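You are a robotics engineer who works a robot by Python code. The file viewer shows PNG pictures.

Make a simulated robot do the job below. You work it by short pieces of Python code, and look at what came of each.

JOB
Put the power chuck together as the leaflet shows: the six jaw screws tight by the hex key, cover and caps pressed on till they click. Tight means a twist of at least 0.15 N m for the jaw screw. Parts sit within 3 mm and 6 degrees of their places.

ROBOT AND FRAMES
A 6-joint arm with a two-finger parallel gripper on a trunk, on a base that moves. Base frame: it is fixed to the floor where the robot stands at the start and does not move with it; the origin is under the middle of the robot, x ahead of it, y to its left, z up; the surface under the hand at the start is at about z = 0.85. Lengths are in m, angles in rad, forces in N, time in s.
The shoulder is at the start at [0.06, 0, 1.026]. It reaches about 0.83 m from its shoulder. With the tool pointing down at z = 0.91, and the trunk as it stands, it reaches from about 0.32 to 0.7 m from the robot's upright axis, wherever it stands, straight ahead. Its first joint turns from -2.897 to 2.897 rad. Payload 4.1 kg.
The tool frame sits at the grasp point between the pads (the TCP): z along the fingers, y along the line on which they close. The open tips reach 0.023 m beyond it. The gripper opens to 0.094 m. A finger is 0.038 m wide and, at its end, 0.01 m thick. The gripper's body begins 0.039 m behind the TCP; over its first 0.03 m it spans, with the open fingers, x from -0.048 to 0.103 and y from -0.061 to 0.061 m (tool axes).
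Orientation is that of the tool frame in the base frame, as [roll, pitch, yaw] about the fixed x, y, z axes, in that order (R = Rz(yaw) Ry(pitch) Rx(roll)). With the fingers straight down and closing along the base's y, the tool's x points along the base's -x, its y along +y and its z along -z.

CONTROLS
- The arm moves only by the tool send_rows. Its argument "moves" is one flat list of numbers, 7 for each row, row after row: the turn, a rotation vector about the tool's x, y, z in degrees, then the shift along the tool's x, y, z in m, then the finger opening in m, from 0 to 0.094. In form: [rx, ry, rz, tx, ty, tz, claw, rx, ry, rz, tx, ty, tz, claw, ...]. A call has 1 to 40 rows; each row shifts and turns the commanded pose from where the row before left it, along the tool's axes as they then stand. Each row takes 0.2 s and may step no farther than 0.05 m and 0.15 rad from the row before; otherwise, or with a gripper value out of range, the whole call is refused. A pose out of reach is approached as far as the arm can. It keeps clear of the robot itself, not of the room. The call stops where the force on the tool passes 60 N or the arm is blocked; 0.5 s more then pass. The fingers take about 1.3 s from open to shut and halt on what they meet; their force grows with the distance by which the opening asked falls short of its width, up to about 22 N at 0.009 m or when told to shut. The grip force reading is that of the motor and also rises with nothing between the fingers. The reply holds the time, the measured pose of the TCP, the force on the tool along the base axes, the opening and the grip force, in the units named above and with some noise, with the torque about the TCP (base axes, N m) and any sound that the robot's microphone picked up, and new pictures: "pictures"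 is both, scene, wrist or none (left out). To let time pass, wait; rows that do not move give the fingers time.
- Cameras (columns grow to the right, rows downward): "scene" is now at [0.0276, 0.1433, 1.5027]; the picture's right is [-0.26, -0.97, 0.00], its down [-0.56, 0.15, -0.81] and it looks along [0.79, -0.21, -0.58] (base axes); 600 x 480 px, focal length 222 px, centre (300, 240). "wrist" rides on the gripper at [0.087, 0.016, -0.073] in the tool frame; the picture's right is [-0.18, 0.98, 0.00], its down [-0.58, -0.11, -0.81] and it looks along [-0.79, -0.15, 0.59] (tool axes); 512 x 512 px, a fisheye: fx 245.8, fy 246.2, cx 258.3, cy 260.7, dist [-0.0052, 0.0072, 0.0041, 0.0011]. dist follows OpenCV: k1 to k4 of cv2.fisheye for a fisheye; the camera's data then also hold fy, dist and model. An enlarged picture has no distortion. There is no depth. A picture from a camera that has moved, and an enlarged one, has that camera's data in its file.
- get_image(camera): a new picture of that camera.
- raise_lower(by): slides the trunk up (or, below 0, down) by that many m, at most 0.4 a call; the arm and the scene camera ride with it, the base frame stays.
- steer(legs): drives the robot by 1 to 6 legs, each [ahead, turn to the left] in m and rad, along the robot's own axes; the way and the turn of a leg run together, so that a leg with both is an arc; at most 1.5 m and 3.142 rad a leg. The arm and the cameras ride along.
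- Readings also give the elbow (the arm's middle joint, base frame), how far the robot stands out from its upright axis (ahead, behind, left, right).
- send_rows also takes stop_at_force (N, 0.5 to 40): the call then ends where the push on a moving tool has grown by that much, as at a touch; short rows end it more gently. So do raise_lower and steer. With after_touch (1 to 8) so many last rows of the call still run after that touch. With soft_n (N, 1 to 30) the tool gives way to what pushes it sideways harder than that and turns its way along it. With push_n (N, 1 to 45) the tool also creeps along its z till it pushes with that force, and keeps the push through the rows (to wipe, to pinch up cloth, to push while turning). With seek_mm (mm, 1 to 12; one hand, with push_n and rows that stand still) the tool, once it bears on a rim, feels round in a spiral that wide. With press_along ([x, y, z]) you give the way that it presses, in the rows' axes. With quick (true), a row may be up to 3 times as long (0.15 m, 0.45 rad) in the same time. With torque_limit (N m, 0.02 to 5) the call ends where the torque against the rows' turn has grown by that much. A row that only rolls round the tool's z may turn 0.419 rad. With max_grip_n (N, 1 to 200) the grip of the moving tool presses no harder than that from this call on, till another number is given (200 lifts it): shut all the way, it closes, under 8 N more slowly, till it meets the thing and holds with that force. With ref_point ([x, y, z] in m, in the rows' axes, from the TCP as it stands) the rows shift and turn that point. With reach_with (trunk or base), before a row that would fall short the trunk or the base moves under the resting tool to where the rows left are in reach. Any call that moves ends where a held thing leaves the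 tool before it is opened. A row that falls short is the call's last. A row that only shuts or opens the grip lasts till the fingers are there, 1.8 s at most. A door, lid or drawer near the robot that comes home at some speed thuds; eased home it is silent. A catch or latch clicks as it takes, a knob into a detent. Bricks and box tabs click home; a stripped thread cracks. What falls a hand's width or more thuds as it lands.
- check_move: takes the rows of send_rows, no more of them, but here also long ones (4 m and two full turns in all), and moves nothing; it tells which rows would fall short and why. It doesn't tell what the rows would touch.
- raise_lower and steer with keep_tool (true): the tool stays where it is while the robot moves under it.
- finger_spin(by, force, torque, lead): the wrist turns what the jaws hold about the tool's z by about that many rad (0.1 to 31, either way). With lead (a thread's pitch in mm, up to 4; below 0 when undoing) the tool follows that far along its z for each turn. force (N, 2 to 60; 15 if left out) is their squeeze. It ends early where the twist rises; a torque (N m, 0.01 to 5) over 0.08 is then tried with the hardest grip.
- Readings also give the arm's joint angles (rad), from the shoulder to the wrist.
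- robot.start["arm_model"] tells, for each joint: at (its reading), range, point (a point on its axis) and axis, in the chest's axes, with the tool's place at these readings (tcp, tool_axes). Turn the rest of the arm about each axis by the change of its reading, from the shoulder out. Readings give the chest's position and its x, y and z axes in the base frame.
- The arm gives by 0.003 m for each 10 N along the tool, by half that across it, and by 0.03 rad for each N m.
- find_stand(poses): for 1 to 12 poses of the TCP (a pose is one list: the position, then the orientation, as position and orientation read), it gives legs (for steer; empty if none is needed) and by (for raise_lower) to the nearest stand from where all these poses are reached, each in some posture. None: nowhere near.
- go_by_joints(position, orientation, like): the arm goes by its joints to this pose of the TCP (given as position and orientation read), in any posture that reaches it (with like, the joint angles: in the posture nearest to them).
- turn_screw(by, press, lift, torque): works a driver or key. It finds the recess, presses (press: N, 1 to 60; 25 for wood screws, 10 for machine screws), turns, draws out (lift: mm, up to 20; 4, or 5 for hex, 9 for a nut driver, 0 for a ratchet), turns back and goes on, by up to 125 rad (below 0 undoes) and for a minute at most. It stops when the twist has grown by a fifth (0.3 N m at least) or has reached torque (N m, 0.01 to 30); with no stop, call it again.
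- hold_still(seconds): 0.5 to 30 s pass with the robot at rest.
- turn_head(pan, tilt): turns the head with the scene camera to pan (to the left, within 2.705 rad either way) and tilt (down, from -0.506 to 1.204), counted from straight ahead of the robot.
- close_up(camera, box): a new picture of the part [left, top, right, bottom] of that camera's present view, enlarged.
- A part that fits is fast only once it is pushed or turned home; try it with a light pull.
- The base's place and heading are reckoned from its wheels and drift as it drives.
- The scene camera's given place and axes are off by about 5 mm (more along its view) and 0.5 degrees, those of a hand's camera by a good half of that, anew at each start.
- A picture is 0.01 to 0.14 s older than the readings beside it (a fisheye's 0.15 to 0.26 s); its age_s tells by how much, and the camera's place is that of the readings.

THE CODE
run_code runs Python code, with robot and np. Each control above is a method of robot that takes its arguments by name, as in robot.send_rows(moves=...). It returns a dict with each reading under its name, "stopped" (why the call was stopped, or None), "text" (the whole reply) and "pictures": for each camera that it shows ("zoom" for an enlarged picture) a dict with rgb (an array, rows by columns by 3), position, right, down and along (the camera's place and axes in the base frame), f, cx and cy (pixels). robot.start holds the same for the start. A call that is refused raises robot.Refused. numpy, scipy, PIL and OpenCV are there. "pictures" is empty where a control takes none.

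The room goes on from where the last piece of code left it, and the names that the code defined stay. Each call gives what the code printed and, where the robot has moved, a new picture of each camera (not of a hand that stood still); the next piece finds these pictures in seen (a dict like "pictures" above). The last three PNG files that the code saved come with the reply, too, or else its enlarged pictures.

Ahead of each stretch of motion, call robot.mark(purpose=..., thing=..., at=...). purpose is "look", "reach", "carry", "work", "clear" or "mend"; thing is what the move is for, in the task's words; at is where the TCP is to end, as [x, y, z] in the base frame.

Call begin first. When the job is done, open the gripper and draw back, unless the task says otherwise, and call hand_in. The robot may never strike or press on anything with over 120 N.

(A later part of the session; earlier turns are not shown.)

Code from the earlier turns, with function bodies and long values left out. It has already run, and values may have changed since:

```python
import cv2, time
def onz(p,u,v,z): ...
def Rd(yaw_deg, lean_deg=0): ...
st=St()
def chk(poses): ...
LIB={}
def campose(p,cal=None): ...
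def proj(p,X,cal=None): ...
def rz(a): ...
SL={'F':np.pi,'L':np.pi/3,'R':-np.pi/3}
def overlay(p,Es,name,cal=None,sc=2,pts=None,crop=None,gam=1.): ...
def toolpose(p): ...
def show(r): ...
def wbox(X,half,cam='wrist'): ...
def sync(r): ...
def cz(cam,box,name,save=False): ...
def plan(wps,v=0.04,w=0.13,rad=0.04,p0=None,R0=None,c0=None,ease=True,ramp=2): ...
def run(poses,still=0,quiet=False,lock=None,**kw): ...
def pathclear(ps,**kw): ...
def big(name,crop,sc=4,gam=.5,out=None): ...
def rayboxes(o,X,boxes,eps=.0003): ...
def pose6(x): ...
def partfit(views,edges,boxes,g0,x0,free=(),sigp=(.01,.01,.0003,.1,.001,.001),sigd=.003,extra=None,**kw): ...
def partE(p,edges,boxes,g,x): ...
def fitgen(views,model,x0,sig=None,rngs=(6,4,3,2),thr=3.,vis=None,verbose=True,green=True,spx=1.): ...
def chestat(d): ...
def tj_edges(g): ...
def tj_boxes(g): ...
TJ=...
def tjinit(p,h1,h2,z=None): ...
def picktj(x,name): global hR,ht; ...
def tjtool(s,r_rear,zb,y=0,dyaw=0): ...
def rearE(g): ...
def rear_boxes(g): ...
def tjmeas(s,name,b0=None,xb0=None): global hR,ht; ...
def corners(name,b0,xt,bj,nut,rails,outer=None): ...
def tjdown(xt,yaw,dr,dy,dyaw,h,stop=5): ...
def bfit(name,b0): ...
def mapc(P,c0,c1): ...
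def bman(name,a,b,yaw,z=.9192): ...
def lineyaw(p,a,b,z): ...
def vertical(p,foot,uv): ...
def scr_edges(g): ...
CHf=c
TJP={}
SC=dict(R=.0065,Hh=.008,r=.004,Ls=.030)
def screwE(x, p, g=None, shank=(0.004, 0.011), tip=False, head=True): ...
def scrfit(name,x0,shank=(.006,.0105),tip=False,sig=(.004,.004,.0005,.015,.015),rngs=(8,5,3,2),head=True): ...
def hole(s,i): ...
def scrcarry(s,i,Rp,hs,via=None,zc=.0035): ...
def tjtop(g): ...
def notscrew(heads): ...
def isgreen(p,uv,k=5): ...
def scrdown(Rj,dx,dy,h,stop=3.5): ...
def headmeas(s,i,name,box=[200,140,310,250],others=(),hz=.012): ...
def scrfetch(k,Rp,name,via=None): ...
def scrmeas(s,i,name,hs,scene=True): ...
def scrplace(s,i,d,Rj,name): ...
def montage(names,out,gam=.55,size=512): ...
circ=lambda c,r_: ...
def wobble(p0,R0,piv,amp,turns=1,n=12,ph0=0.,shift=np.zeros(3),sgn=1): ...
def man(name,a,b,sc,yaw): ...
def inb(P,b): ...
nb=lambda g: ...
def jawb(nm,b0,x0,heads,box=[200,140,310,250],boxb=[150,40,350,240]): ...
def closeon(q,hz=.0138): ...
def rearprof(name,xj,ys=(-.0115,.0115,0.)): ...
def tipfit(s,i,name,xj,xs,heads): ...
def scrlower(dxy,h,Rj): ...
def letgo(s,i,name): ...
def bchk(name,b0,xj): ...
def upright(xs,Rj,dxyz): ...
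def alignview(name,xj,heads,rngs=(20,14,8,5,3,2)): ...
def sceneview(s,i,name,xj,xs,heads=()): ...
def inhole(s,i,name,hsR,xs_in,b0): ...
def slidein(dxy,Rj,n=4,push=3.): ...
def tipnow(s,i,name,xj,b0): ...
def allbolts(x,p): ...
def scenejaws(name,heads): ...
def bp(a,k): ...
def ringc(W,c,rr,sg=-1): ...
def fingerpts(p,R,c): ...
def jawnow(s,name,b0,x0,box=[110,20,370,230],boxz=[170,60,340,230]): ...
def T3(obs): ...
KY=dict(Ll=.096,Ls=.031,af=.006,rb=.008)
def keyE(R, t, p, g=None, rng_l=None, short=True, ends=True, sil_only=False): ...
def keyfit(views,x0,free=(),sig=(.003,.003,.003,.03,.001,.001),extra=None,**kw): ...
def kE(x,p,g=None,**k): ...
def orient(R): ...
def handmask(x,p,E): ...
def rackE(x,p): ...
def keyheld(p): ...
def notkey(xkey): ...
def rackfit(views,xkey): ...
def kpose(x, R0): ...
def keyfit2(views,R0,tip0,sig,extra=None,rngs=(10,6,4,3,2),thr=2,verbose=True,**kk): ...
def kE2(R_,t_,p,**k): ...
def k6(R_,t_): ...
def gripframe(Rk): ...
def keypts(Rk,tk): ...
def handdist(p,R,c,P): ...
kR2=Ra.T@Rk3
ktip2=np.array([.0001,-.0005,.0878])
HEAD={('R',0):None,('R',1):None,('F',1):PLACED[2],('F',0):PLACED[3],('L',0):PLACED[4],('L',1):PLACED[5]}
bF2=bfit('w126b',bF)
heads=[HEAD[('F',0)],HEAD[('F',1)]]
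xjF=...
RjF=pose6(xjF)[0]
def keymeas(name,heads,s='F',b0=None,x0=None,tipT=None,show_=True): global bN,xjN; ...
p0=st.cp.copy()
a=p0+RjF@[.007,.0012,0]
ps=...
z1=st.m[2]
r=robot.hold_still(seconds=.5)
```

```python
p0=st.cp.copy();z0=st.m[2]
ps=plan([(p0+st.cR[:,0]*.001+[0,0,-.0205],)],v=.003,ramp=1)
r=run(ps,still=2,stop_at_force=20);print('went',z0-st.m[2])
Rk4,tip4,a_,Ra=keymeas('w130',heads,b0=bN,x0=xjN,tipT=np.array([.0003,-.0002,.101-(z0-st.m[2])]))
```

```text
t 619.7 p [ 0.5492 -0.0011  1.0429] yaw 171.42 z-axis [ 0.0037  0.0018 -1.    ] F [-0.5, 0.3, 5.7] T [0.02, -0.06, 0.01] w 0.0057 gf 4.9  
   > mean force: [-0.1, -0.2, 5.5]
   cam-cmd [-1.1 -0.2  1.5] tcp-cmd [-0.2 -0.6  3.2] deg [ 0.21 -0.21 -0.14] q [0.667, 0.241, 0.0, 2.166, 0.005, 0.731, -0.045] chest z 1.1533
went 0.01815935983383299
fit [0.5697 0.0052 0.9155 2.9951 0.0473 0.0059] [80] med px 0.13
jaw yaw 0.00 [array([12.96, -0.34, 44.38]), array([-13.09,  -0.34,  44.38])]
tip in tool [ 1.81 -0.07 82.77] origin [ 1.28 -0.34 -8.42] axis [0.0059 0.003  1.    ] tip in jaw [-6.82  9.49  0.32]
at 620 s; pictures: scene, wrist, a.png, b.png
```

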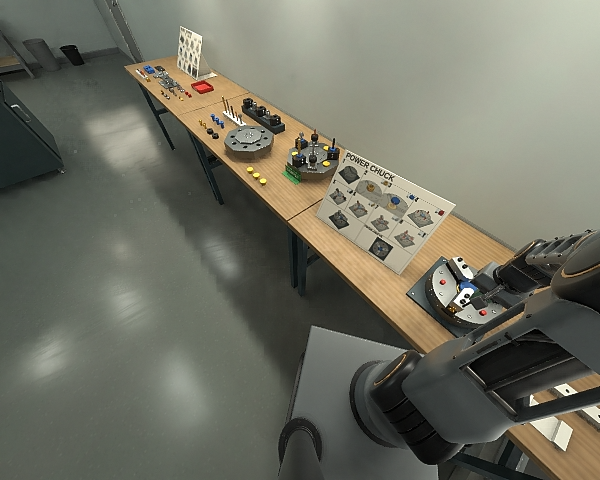

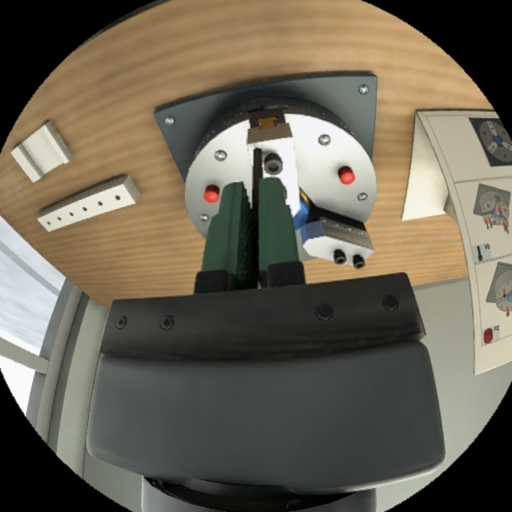

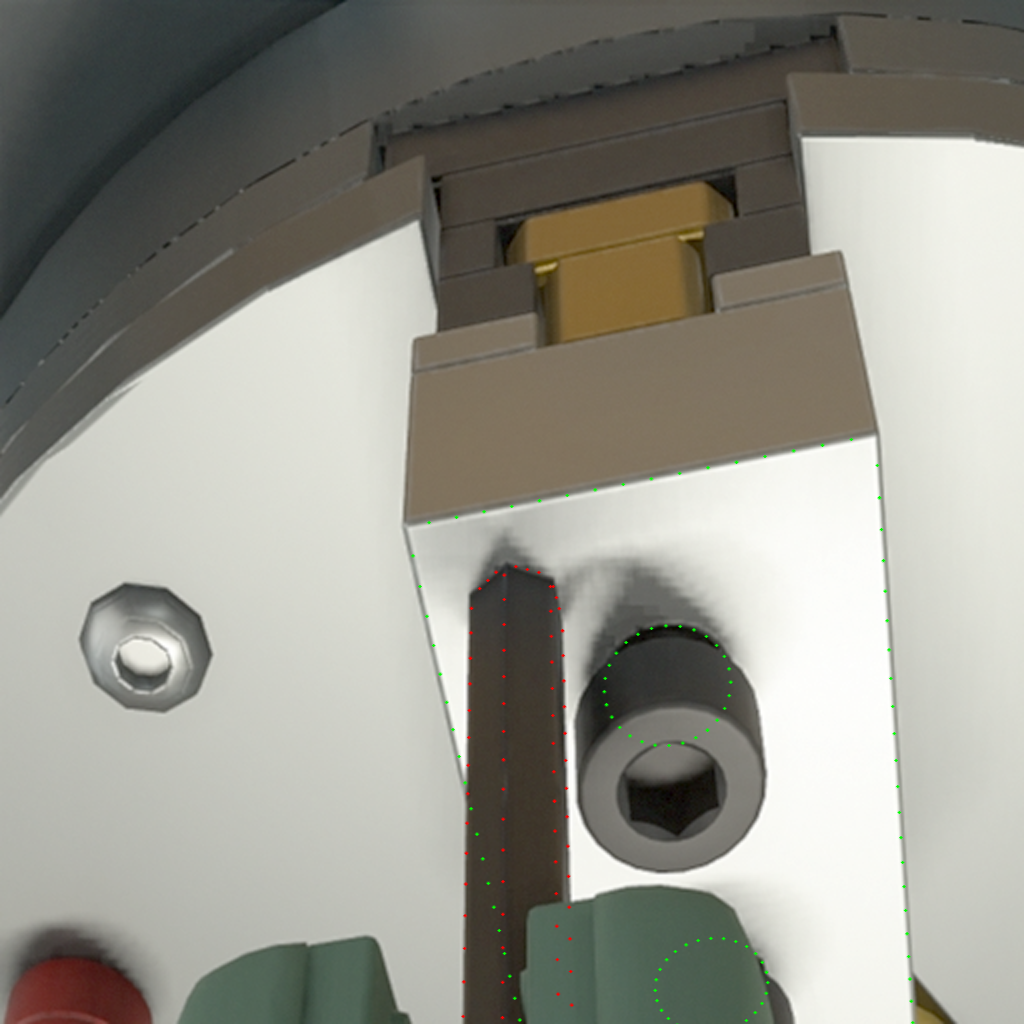

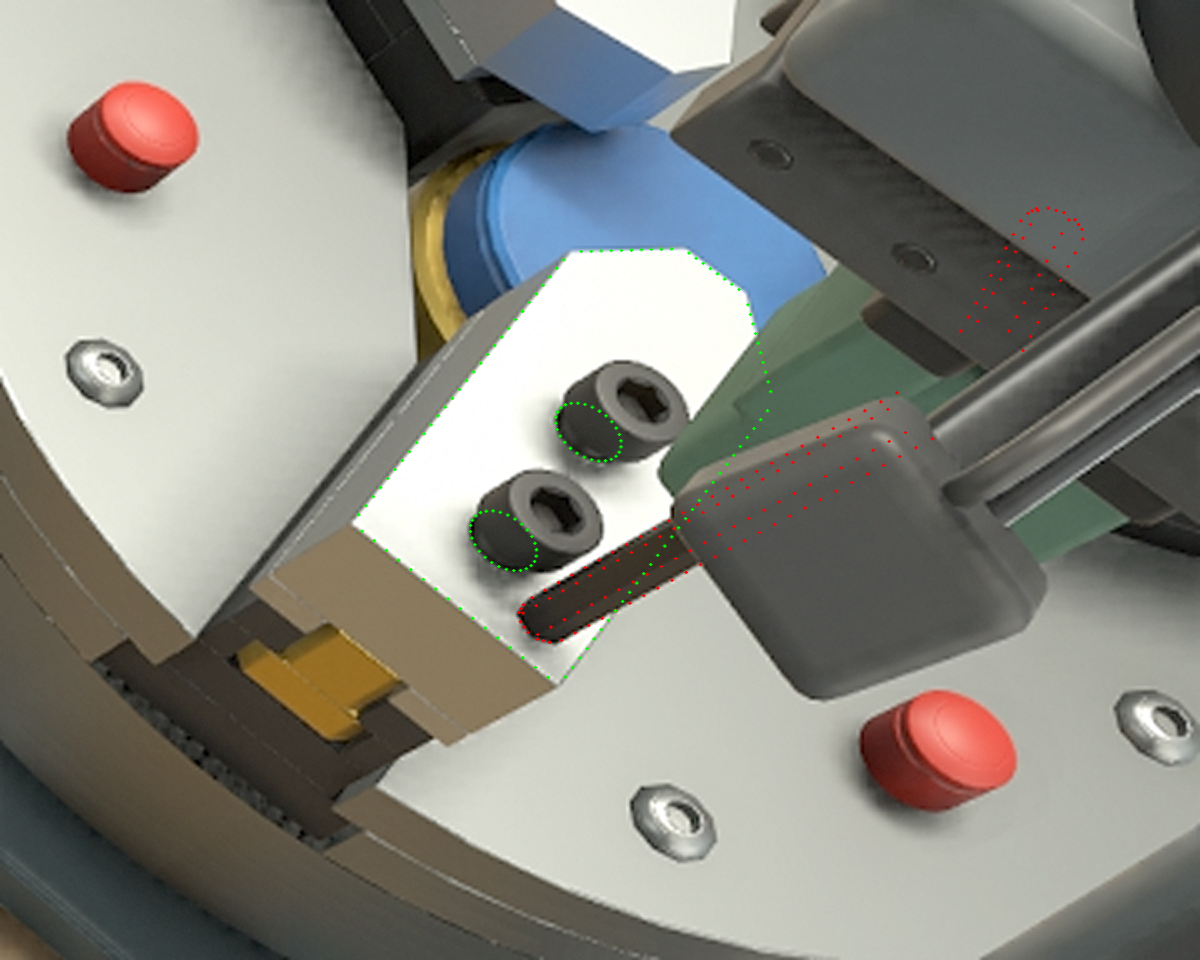

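```python
a=st.cp+st.cR[:,0]*.0013
r=run([(a,st.cR,0.),(a,st.cR,0.)],quiet=True)
r=run([(a+[0,0,.001],st.cR,0.)]*6,max_grip_n=200)
Rk4,tip4,a_,Ra=keymeas('w131',heads,b0=bN,x0=xjN,tipT=np.array([.001,-.0002,.0828]),show_=False)
assert r['gripper_force']>18
ktip2=Ra.T@(tip4-a_);R_,t_=pose6(xjN);Hh=t_+R_@[TJ['x1'],0,TJ['H']+.0128]
dv=Hh+[0,0,.006]-tip4;p0=st.cp.copy();print(dv)
robot.mark(purpose='carry',thing='hex key',at=list(p0+dv))
ps=plan([(p0+[0,0,dv[2]+.001],),(p0+dv+[0,0,.0012],)],v=.006,rad=.004,ramp=1)
r=run(ps,still=3)
Rk4,tip4,a_,Ra=keymeas('w132',heads,b0=bN,x0=xjN)
```

```text
t 621.6 p [ 0.5479 -0.0009  1.0439] yaw 171.48 z-axis [ 0.004   0.0001 -1.    ] F [-0.6, 0.3, 1.2] T [0.03, -0.01, 0.04] w 0.0058 gf 22.1  
   > mean force: [0.04, -0.06, 0.64]
   cam-cmd [ 0.5 -1.1  0.6] tcp-cmd [0.9 0.6 1. ] deg [ 0.12 -0.23 -0.08] q [0.665, 0.236, 0.0, 2.173, 0.003, 0.728, -0.042] chest z 1.1533
fit [0.5696 0.0048 0.9169 2.9966 0.0473 0.0059] [80] med px 0.24
jaw yaw -0.02 [array([12.91, -0.4 , 44.41]), array([-13.14,  -0.38,  44.41])]
tip in tool [ 0.68 -0.08 82.55] origin [-0.64 -0.81 -8.64] axis [0.0145 0.008  0.9999] tip in jaw [-6.75  9.26  0.12]
[0.0093 0.008  0.0187]
t 623.7 p [0.5572 0.0071 1.0638] yaw 171.35 z-axis [ 0.0038  0.0005 -1.    ] F [0.0, -0.1, 0.1] T [-0.03, -0.03, 0.02] w 0.0058 gf 21.8  
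   > mean force: [0.11, 0.19, -0.28]
   cam-cmd [-2.7 -0.6  2.1] tcp-cmd [-2.  -0.5  1.2] deg [ 0.14 -0.22 -0.21] q [0.639, 0.208, 0.0, 2.135, 0.003, 0.794, -0.017] chest z 1.1533
fit [0.5714 0.0048 0.9163 2.9941 0.0473 0.0059] [80] med px 0.02
jaw yaw -0.05 [array([12.82, -0.42, 44.43]), array([-13.23,  -0.4 ,  44.43])]
tip in tool [-0.05 -0.57 83.98] origin [-1.39 -0.75 -7.21] axis [0.0147 0.002  0.9999] tip in jaw [-13.57   0.77  19.08]
at 624 s; pictures: scene, wrist, a.png, b.png
```

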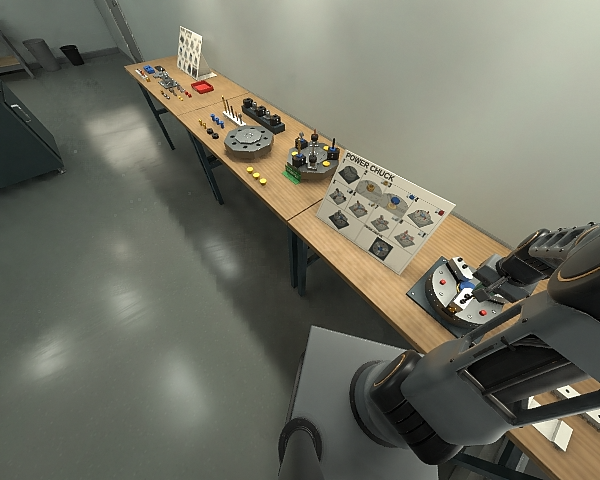

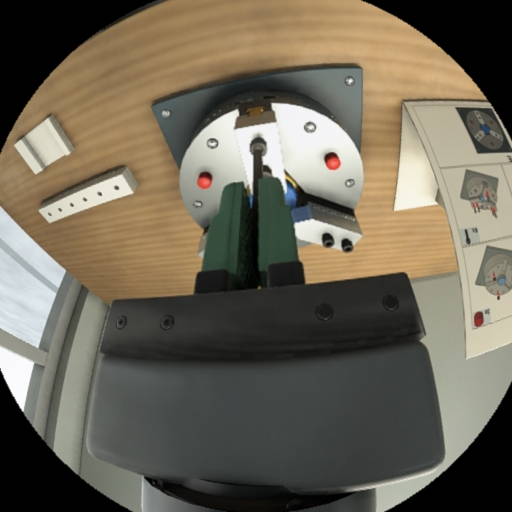

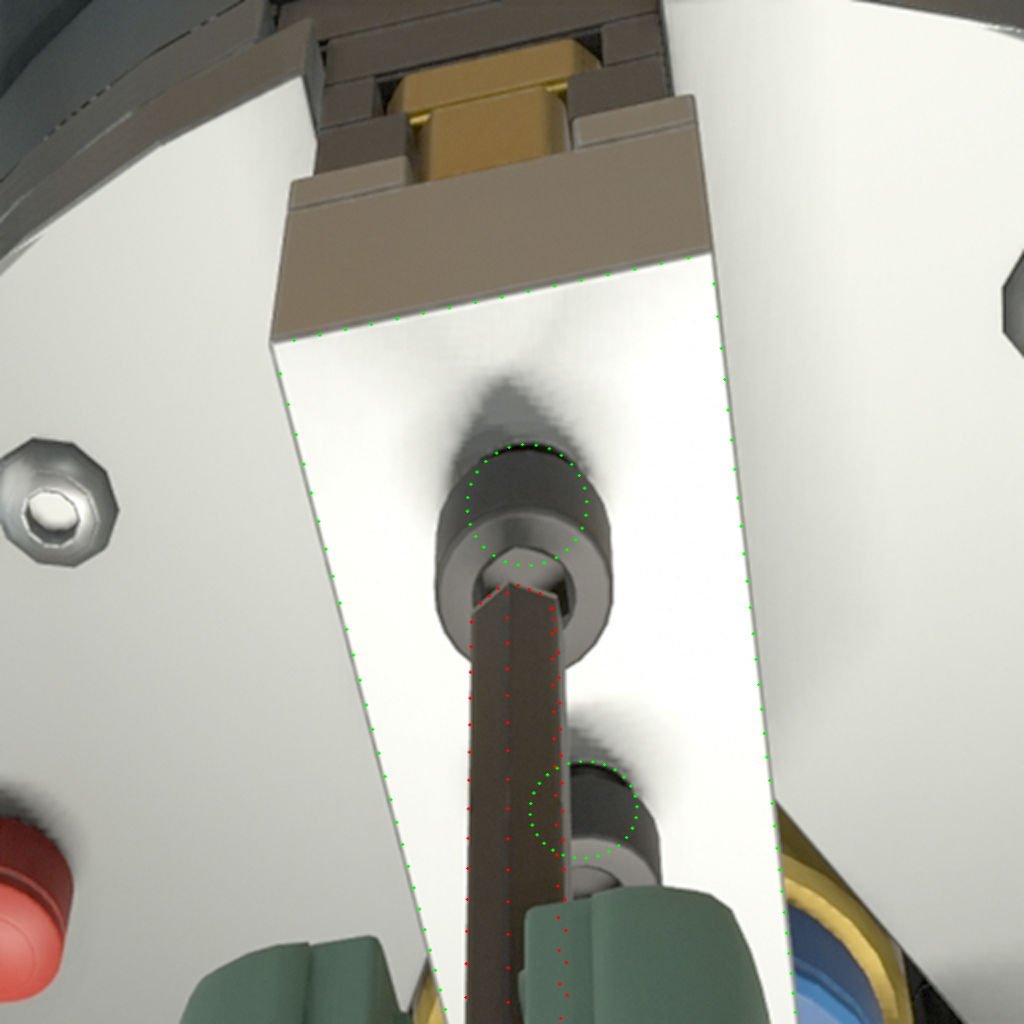

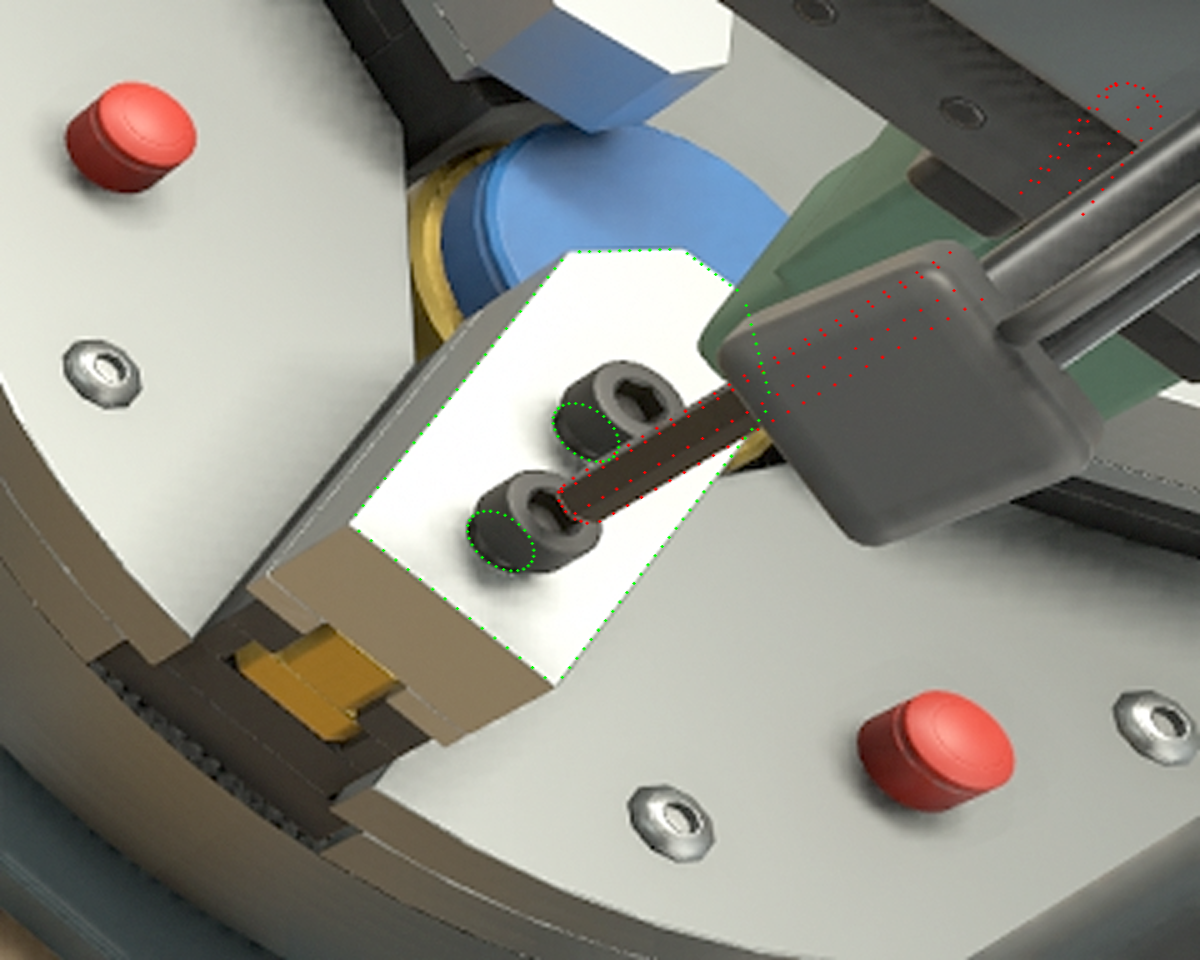

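```python
def headE(x,p):
    az=np.arctan2(*(np.array(p['position'])-x[:3])[1::-1])
    return np.vstack([screwE(np.r_[x[:3],0,0],p,SC,None)])
def headfit(name,s,i,Rk4,tip4,hz=.0128,sz=.0008):
    R_,t_=pose6(xjN);H0=t_+R_@[TJ['x1' if i==0 else 'x2'],0,TJ['H']];nk=notkey(k6(Rk4,tip4-Rk4[:,1]*KY['Ll']))
    x=fitgen([name,name+'sa'],headE,H0+[0,0,hz],sig=(.001,.001,sz),rngs=(10,6,4,2),thr=1.5,vis=nk,verbose=False)
    print('head vs hole',np.round((x-H0)@R_*1e3,2),'tip vs head',np.round((tip4-x)@R_*1e3,2))
    for n,o in ((name,'a'),(name+'sa','b')):
        p=LIB[n];overlay(p,[kE2(Rk4,tip4-Rk4[:,1]*KY['Ll'],p),headE(x,p),partE(p,tjtop,tj_boxes,TJ,xjN)],o,sc=2,gam=.6)
    return x
xh=headfit('w132','F',0,Rk4,tip4)
d_=(xh-tip4)*[1,1,0];print(d_)
```

```text
head vs hole [ 0.13  0.27 13.25] tip vs head [1.05 0.5  5.84]
[ 0.0011  0.0003 -0.    ]
at 624 s; pictures: a.png, b.png
```

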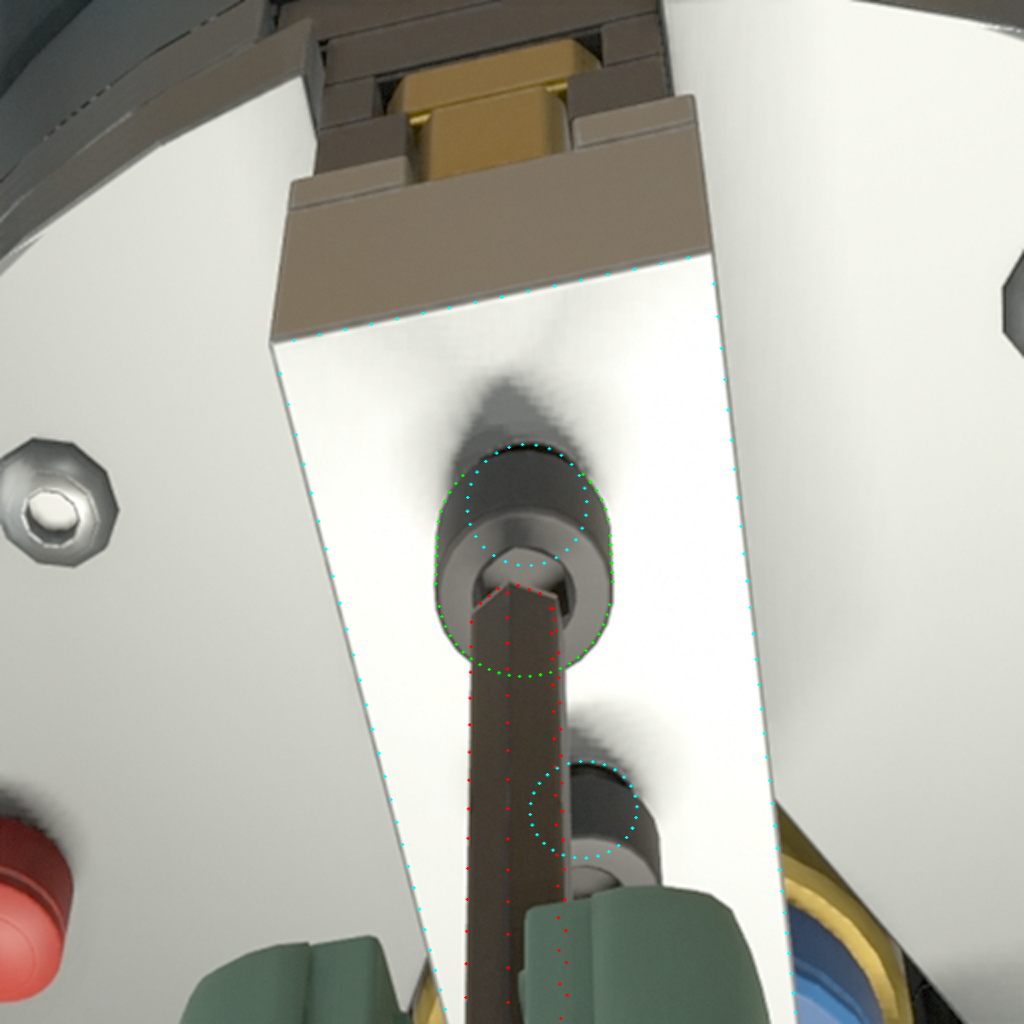

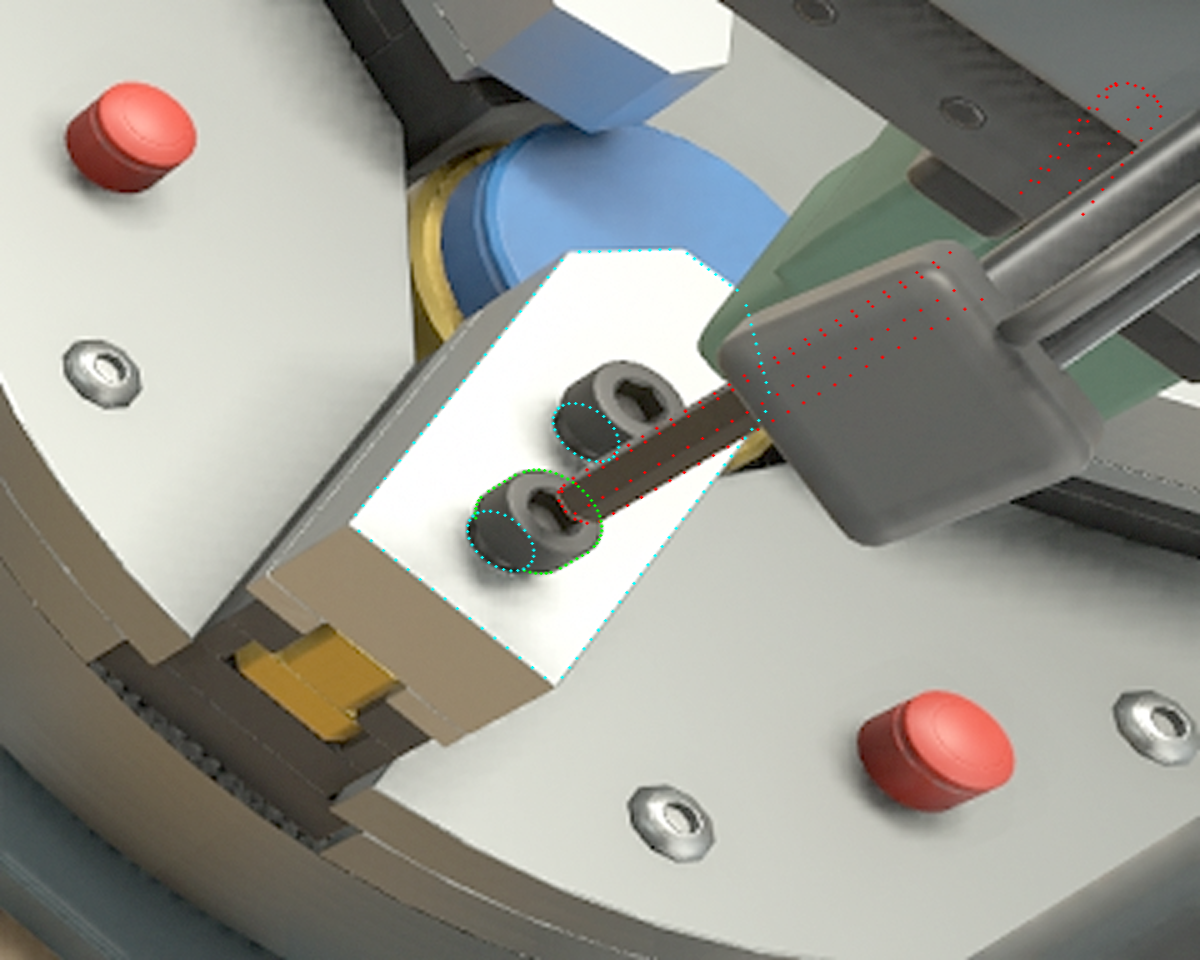

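```python
robot.mark(purpose='work',thing='jaw screw',at=list(st.cp+[0,0,-.014]))
r=robot.turn_screw(by=50,press=10,lift=5,torque=.25);print(r['text']);sync(r);st.claw=0.
print({k:v for k,v in r.items() if k not in ('text','pictures')}.keys())
```

```text
t: 672.7
position: [0.5519, 0.0067, 1.0627]
orientation: [3.14, 0.041, -2.094]
contact_force: [-1.2, 0.4, 8.1]
mean force: [-0.35, 0.25, 4.49]
torque: [0.02, 0.03, 0.01]
gripper_width: 0.0062
gripper_force: 21.7
joint angles: [0.658, 0.201, 0.0, 2.157, 0.056, 0.771, -1.272]
elbow: [0.2925, 0.0494, 1.4512]
trunk travel left (down, up): [-0.583, 0.007]
robot x, y, heading: [0.1405, 0.0408, 0.476]
stands out: [0.402, 0.263, 0.294, 0.277]
chest position: [0.1399, 0.039, 1.1534]
chest axes: [[0.8895, 0.457, 0.0003], [-0.457, 0.8895, -0.0002], [-0.0004, 0.0001, 1.0]]
head pan, tilt: [0.248, 0.948]
turned: 0.0
stopped: the bit has found no recess
dict_keys(['stopped', 't', 'position', 'orientation', 'contact_force', 'mean force', 'torque', 'gripper_width', 'gripper_force', 'joint angles', 'elbow', 'trunk travel left (down, up)', 'robot x, y, heading', 'stands out', 'chest position', 'chest axes', 'head pan, tilt', 'turned'])
at 673 s; pictures: scene, wrist
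```

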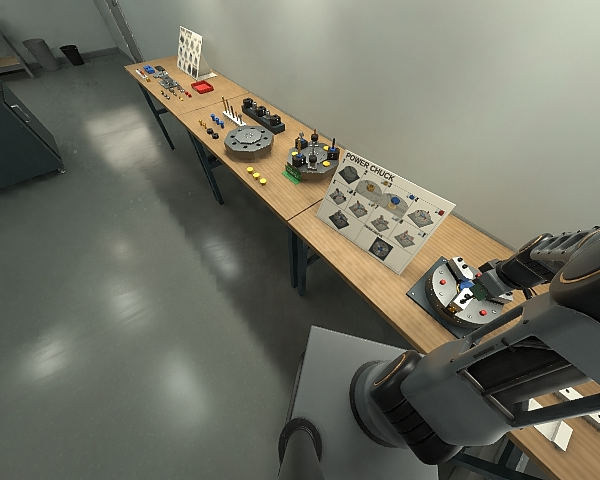

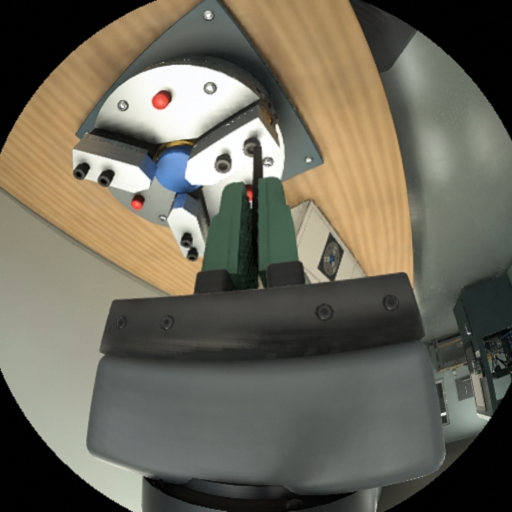

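```python
show(r)
cz('wrist',[215,105,300,190],'w133');cz('wrist',[150,40,350,240],'w133b');cz('scene',wbox(HEAD[('F',0)]+[0,0,.02],28,'scene'),'w133s')
montage(['w133','w133b'],'a',size=800,gam=.6);big('w133s',(0,0,600,480),2,.7,out='b')
```

```text
t 672.7 p [0.5521 0.0065 1.0621] yaw 240.19 z-axis [ 0.0205  0.0358 -0.9991] F [-1.2, 0.4, 8.1] T [0.02, 0.03, 0.01] w 0.0062 gf 21.7 STOP: the bit has found no recess
   > mean force: [-0.35, 0.25, 4.49]
   > turned: 0.0
at 673 s; pictures: a.png, b.png
```

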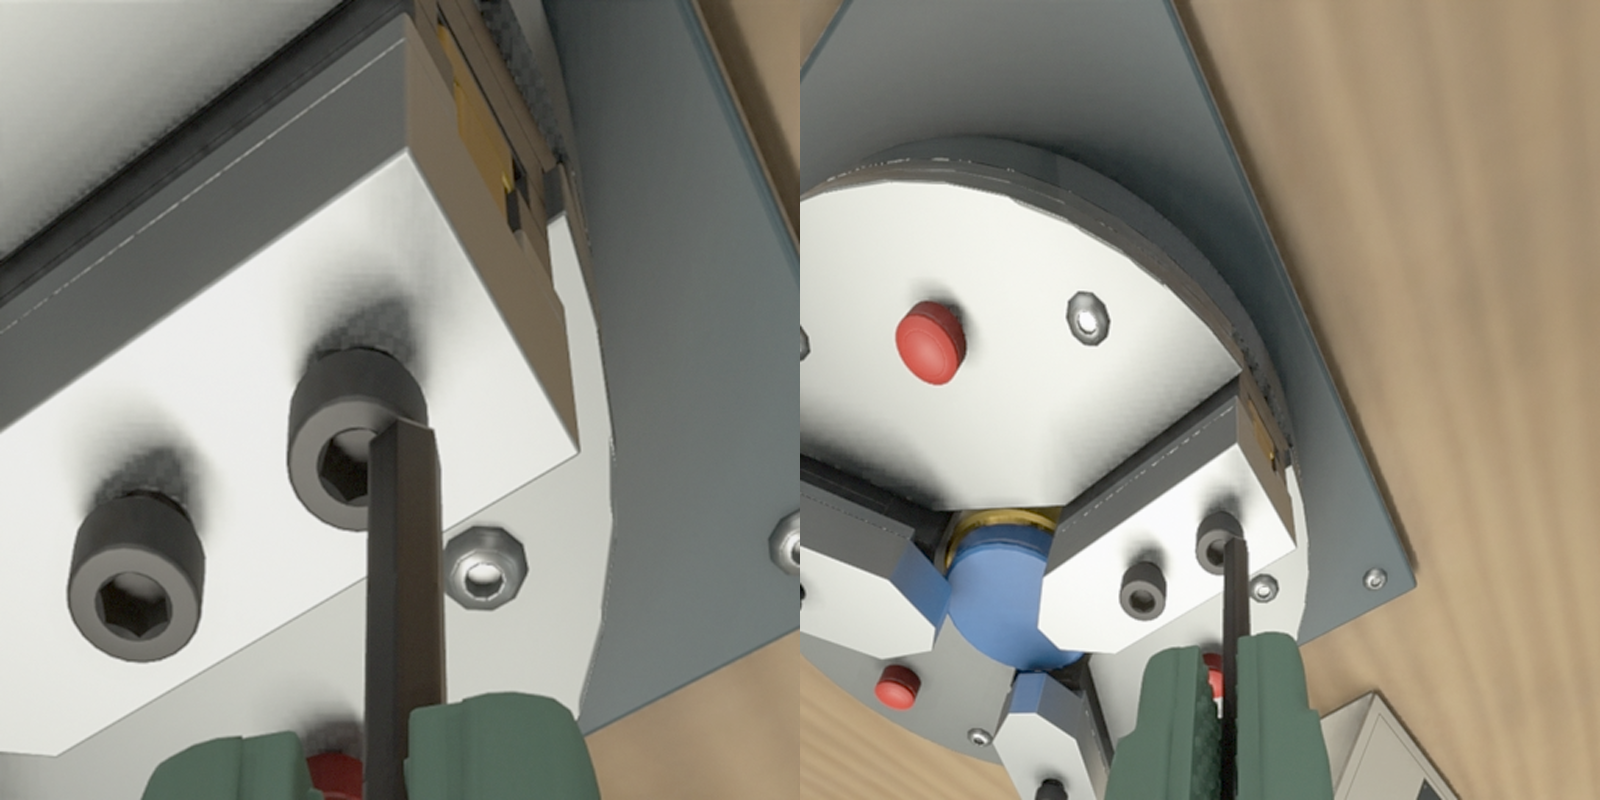

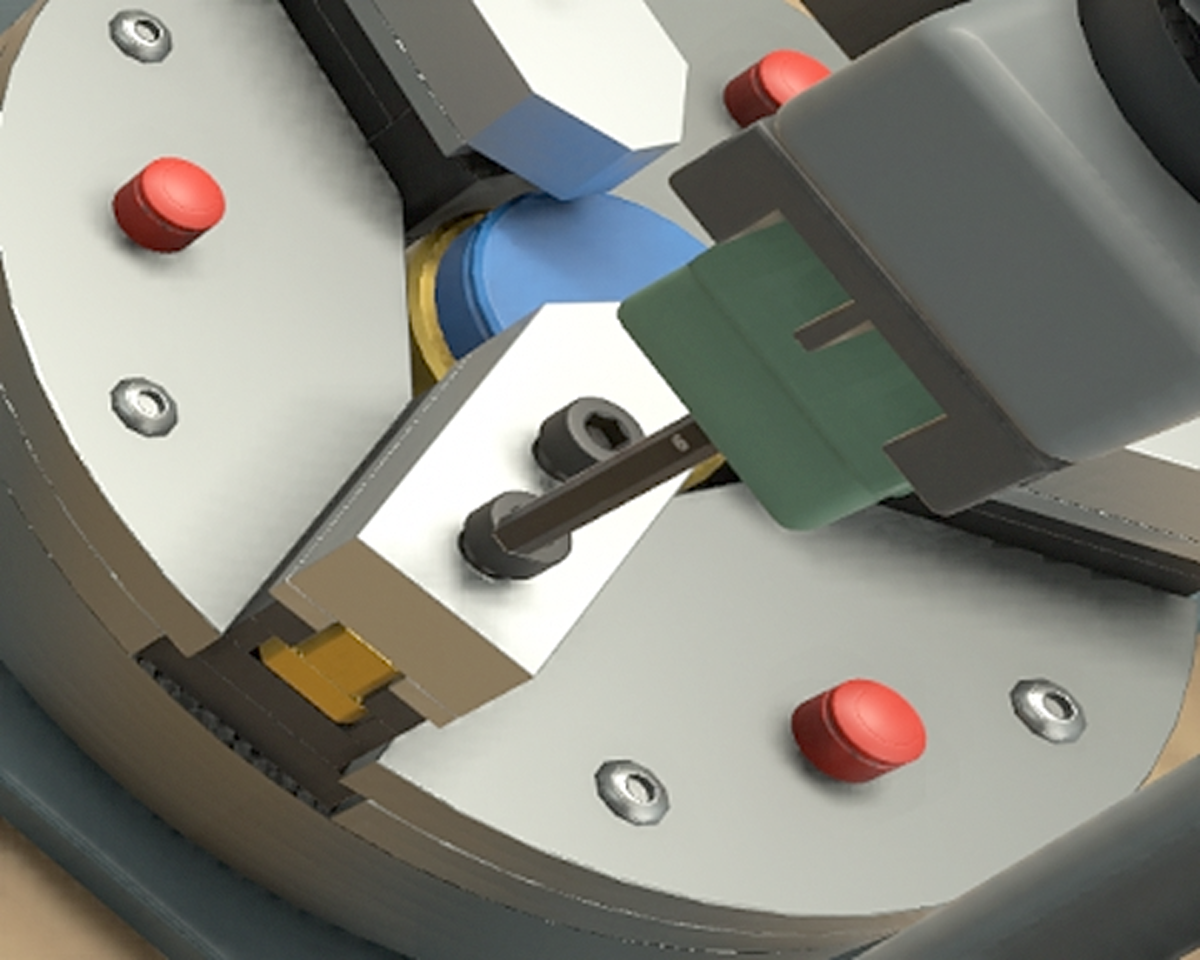

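```python
def allb(x,p): return allbolts(np.r_[x[:4],.0747],p)
def bolt6(name,c0,xkey=None):
    def vis(x,p,E):
        m=handmask(x,p,E);o=campose(p)[0]
        for s in 'FLR':
            R_,t_=pose6(TJP[s]);m&=~rayboxes((o-t_)@R_,(E[:,:3]-t_)@R_,[([-.083,-.018,-.02],[.002,.018,.03]),([-.049,-.008,0],[-.007,.008,.042])])
        return m if xkey is None else m&notkey(xkey)(x,p,E)
    return fitgen([name],allb,c0,sig=(.004,.004,.003,.02),rngs=(12,8,5,3,2),thr=2,vis=vis)
C6=np.r_[CHf[:2],.9175,CHf[2]]
def keymeas2(name,s,i,tipT,c0,new=True,hz=.0128,sz=.002):
    global xjN,cN
    heads=[HEAD[(s,i)],HEAD[(s,1-i)]]
    if new: cz('wrist',[215,105,300,190],name);cz('wrist',[150,40,350,240],name+'b');cz('scene',wbox(heads[0]+[0,0,.015],26,'scene'),name+'s')
    p=LIB[name];a_,Ra=toolpose(p);Rk_=Ra@kR2;tip_=a_+Ra@tipT;xk_=k6(Rk_,tip_-Rk_[:,1]*KY['Ll']);nk=notkey(xk_);ns=notscrew(heads)
    cN=bolt6(name+'b',c0,xk_);x0=TJP[s].copy();x0[2]=cN[2]+.0449-TJ['H'];x0[4:]=0
    xjN,_=partfit([name,name+'b'],tjtop,tj_boxes,TJ,x0,rngs=(20,14,8,6,4,2),sigp=(.004,.004,.0004,.03,.001,.001),thr=1.5,extra=lambda x,p,E:ns(x,p,E)&nk(x,p,E),verbose=False)
    R_,t_=pose6(xjN);Rs=rz(cN[3]+SL[s]);print(s,'jaw: outer hole r,y',np.round(((t_+R_@[TJ['x1'],0,TJ['H']]-cN[:3])@Rs)*1e3,2),'yaw %.2f'%np.degrees((xjN[3]-cN[3]-SL[s]+np.pi)%(2*np.pi)-np.pi))
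    va=alignview(name+'s',xjN,heads);q=LIB[va]
    Rk4,tk4,tip4=keyfit2([name,va],Rk_,tip_,(.002,.002,.003,.03,.03,.04),rngs=(16,10,6,4,2),sil_only=True,short=False,rng_l=(.04,.0895),verbose=False)
    print('tip in tool',np.round((tip4-a_)@Ra*1e3,2),'origin',np.round((tk4-a_)@Ra*1e3,2),'axis',np.round(Rk4[:,1],4))
    xh=headfit(name,s,i,Rk4,tip4,hz,sz);return Rk4,tip4,xh,a_,Ra
Rk4,tip4,xh,a_,Ra=keymeas2('w133','F',0,np.array([0,-.0005,.085]),C6,new=False)
```

```text
fit [ 0.6433 -0.0054  0.9183 -0.1439] [46] med px 0.29
F jaw: outer hole r,y [87.19  0.31 44.62] yaw -0.23
tip in tool [ 1.73  0.07 86.47] origin [-0.38 -0.74 -4.7 ] axis [ 0.0014  0.0201 -0.9998]
head vs hole [-0.41  0.33 12.4 ] tip vs head [ 4.54 -1.07  0.3 ]
at 673 s; pictures: a.png, b.png
```

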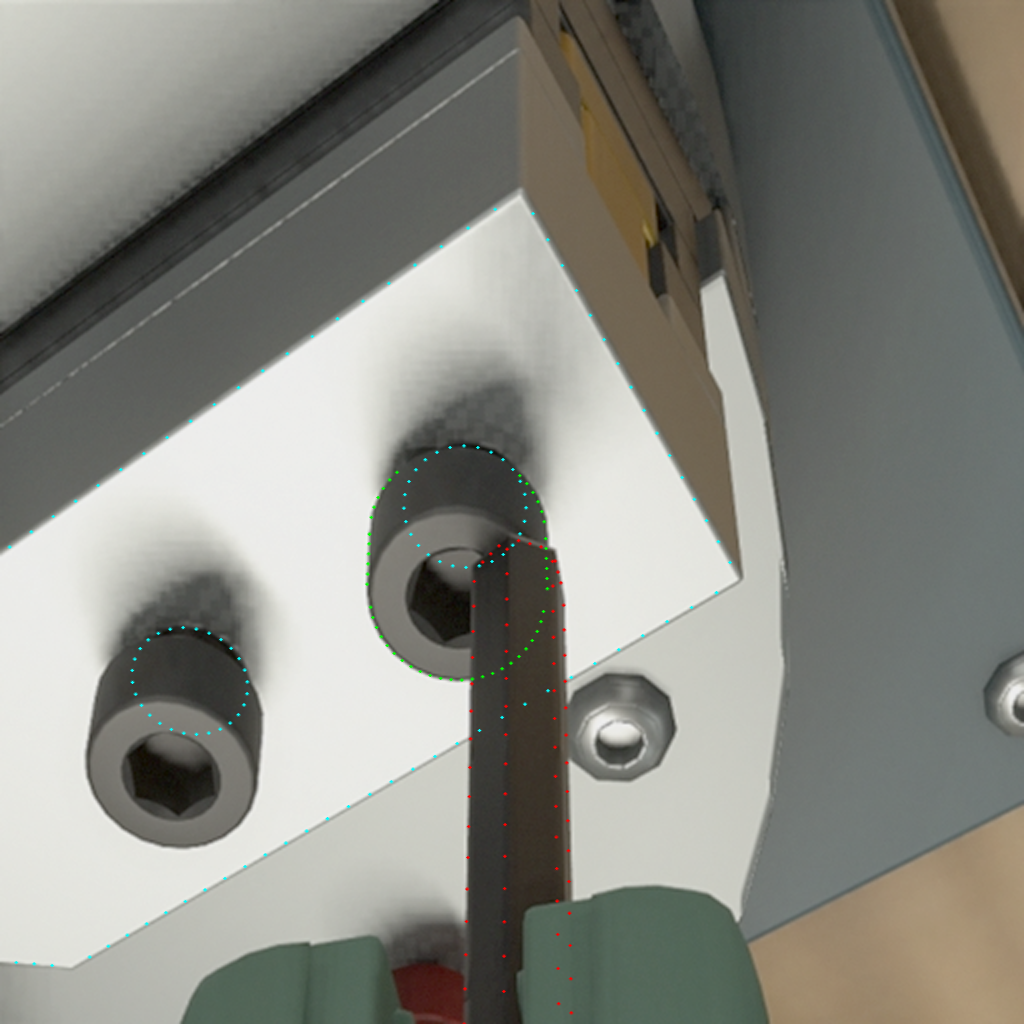

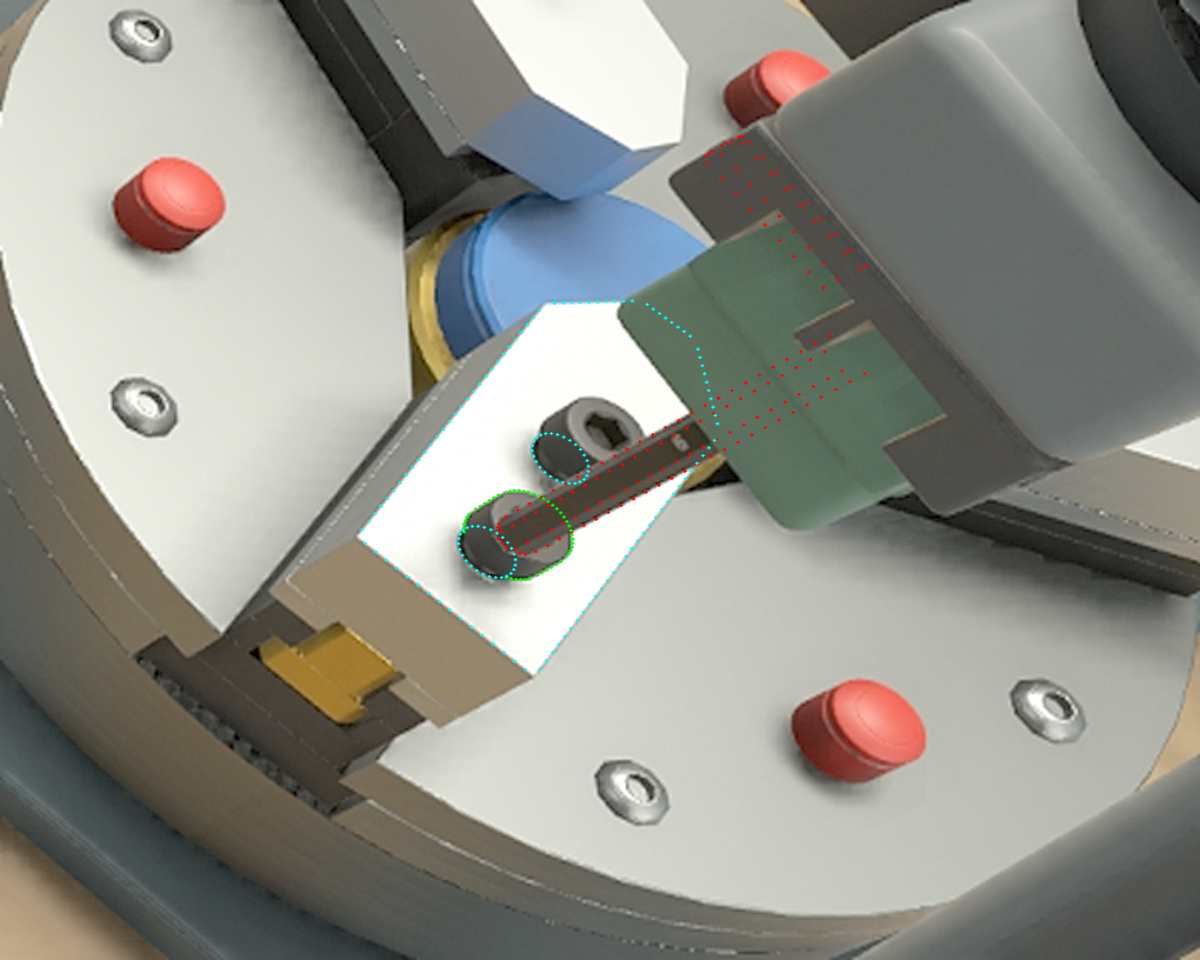

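```python
def phase(name,xh,xkey=None,show_=None):
    p=LIB[name];az=np.arctan2(*(campose(p)[0]-xh)[1::-1]);t=az+np.pi+np.radians(np.arange(-100,101,2.));G_=cv2.GaussianBlur(p['rgb'].astype(np.float32).mean(2),(0,0),.7);v=0
    for r_ in (.0031,.00325,.0034):
        P=xh+np.c_[r_*np.cos(t),r_*np.sin(t),0*t-.0003];uv=proj(p,P);v=v+cv2.remap(G_,(uv[:,0]-.5).astype(np.float32)[None],(uv[:,1]-.5).astype(np.float32)[None],cv2.INTER_LINEAR)[0]/3
    m=np.ones(len(t),bool) if xkey is None else notkey(xkey)(0,p,P)
    A=np.c_[np.cos(6*t),np.sin(6*t),np.ones(len(t)),np.cos(t),np.sin(t),np.cos(2*t),np.sin(2*t)][m];c=np.linalg.lstsq(A,v[m],rcond=None)[0]
    ph=np.degrees(np.arctan2(-c[1],-c[0]))/6%60;return ph,float(np.hypot(c[0],c[1])),int(m.sum())
def yawof(R): return np.degrees(np.arctan2(R[1,0],R[0,0]))%360
def heads_in(name,s):
    R_,t_=pose6(xjN);return [t_+R_@[TJ[k],0,TJ['H']+.0128] for k in ('x1','x2')]
xk_=k6(Rk4,tip4-Rk4[:,1]*KY['Ll']);print('outer',phase('w133',xh,xk_))
x=fitgen(['w133','w133sa'],headE,heads_in('w133','F')[1],sig=(.001,.001,.002),rngs=(10,6,4,2),thr=1.5,vis=notkey(xk_),verbose=False);print('inner',phase('w133',x,xk_),(x-pose6(xjN)[1])[2]-TJ['H'])
for n in ('w127','w130'):
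    p=LIB[n];u_={'w127':(612,490),'w130':(670,789)}[n];X=onz(p,u_[0]/2,u_[1]/2,.9745);x=fitgen([n],headE,X,sig=(.001,.001,.001),rngs=(6,4,2),thr=1.5,verbose=False);print(n,phase(n,x))
ktip2=Ra.T@(tip4-a_)
```

```text
outer (np.float64(19.30403937289994), 14.141669684726988, 42)
inner (np.float64(52.7651609075832), 5.99113132253251, 101) 0.012812617401513772
w127 (np.float64(49.95701557060054), 7.355665006643519, 101)
w130 (np.float64(51.30340221010336), 9.741720728279, 101)
at 673 s; pictures: none, as the robot has not moved
```

```python
import inspect
print(st.cp, yawof(st.cR), st.cR[:,2], st.m, st.claw)
print({k:v for k,v in st.r.items() if k not in ('pictures','text')})
print(ktip2, tip4, xh)
print(HEAD)
```

```text
[0.5521 0.0065 1.0621] 240.18884741928073 [ 0.0205  0.0358 -0.9991] [0.5548 0.0065 1.0655] 0.0
{'stopped': 'the bit has found no recess', 't': 672.7, 'position': [0.5519, 0.0067, 1.0627], 'orientation': [3.14, 0.041, -2.094], 'contact_force': [-1.2, 0.4, 8.1], 'mean force': [-0.35, 0.25, 4.49], 'torque': [0.02, 0.03, 0.01], 'gripper_width': 0.0062, 'gripper_force': 21.7, 'joint angles': [0.658, 0.201, 0.0, 2.157, 0.056, 0.771, -1.272], 'elbow': [0.2925, 0.0494, 1.4512], 'trunk travel left (down, up)': [-0.583, 0.007], 'robot x, y, heading': [0.1405, 0.0408, 0.476], 'stands out': [0.402, 0.263, 0.294, 0.277], 'chest position': [0.1399, 0.039, 1.1534], 'chest axes': [[0.8895, 0.457, 0.0003], [-0.457, 0.8895, -0.0002], [-0.0004, 0.0001, 1.0]], 'head pan, tilt': [0.248, 0.948], 'turned': 0.0}
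[0.0017 0.0001 0.0865] [0.553  0.0081 0.9757] [0.5573 0.0064 0.9754]
{('R', 0): array([ 0.6729, -0.087 ,  0.9765]), ('R', 1): array([ 0.6634, -0.0627,  0.9765]), ('F', 1): array([0.5821, 0.0022, 0.976 ]), ('F', 0): array([0.5571, 0.0062, 0.9762]), ('L', 0): array([0.6963, 0.0616, 0.9777]), ('L', 1): array([0.6788, 0.0424, 0.9765])}
at 673 s; pictures: none, as the robot has not moved
```

```python
tipT=np.array([.0012,.0001,.0865])
def kp(tip,yaw,tT=None):
    R=Rd(yaw);return np.array(tip)-R@(tipT if tT is None else tT),R
tipnow=st.cp+st.cR@ktip2
goal=tipnow+(xh-tip4)+[0,0,.003]
print(tipnow,goal)
p1,R1=kp(goal,319)
ps=plan([(st.cp+[0,0,.0035],st.cR,0.),(p1,R1,0.)],v=.004,w=.14,rad=.002)
print(len(ps));chk(ps);pathclear(ps)
robot.mark(purpose='carry',thing='hex key to the front outer jaw screw',at=[float(v) for v in p1])
r=run(ps,still=3,pictures='none')
Rk4,tip4,xh,a_,Ra=keymeas2('w134','F',0,tipT,cN,hz=.0124)
xk=k6(Rk4,tip4-Rk4[:,1]*KY['Ll'])
print(phase('w134',xh,xk))
```

```text
[0.553  0.0081 0.9757] [0.5573 0.0064 0.9784]
13
every row is in reach
min clearance (0.171, 'hand') ik err 0.0 end q [ 0.64  0.21  0.    2.13  0.    0.8  -2.59]
t 676.0 p [0.5562 0.0071 1.0627] yaw 318.97 z-axis [-0.001   0.0047 -1.    ] F [0.0, -0.2, -0.4] T [-0.02, 0.0, -0.02] w 0.0062 gf 21.9  
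   > mean force: [-0.2, 0.06, 0.34]
   cam-cmd [-1.9 -0.  -4. ] tcp-cmd [ 0.9 -0.3 -4.1] deg [ 0.27  0.06 -0.04] q [0.639, 0.22, 0.0, 2.129, 0.005, 0.794, -2.592] chest z 1.1533
fit [ 0.6417 -0.0057  0.9203 -0.1507] [69] med px 0.33
F jaw: outer hole r,y [86.92  0.37 44.1 ] yaw 0.23
tip in tool [ 1.34  0.17 87.99] origin [ 1.89 -0.47 -3.2 ] axis [-0.0102  0.0033 -0.9999]
head vs hole [-0.49  0.2  12.49] tip vs head [-0.89  0.04 -2.22]
(np.float64(30.0), 0.0, 0)
at 676 s; pictures: scene, wrist, a.png, b.png
```

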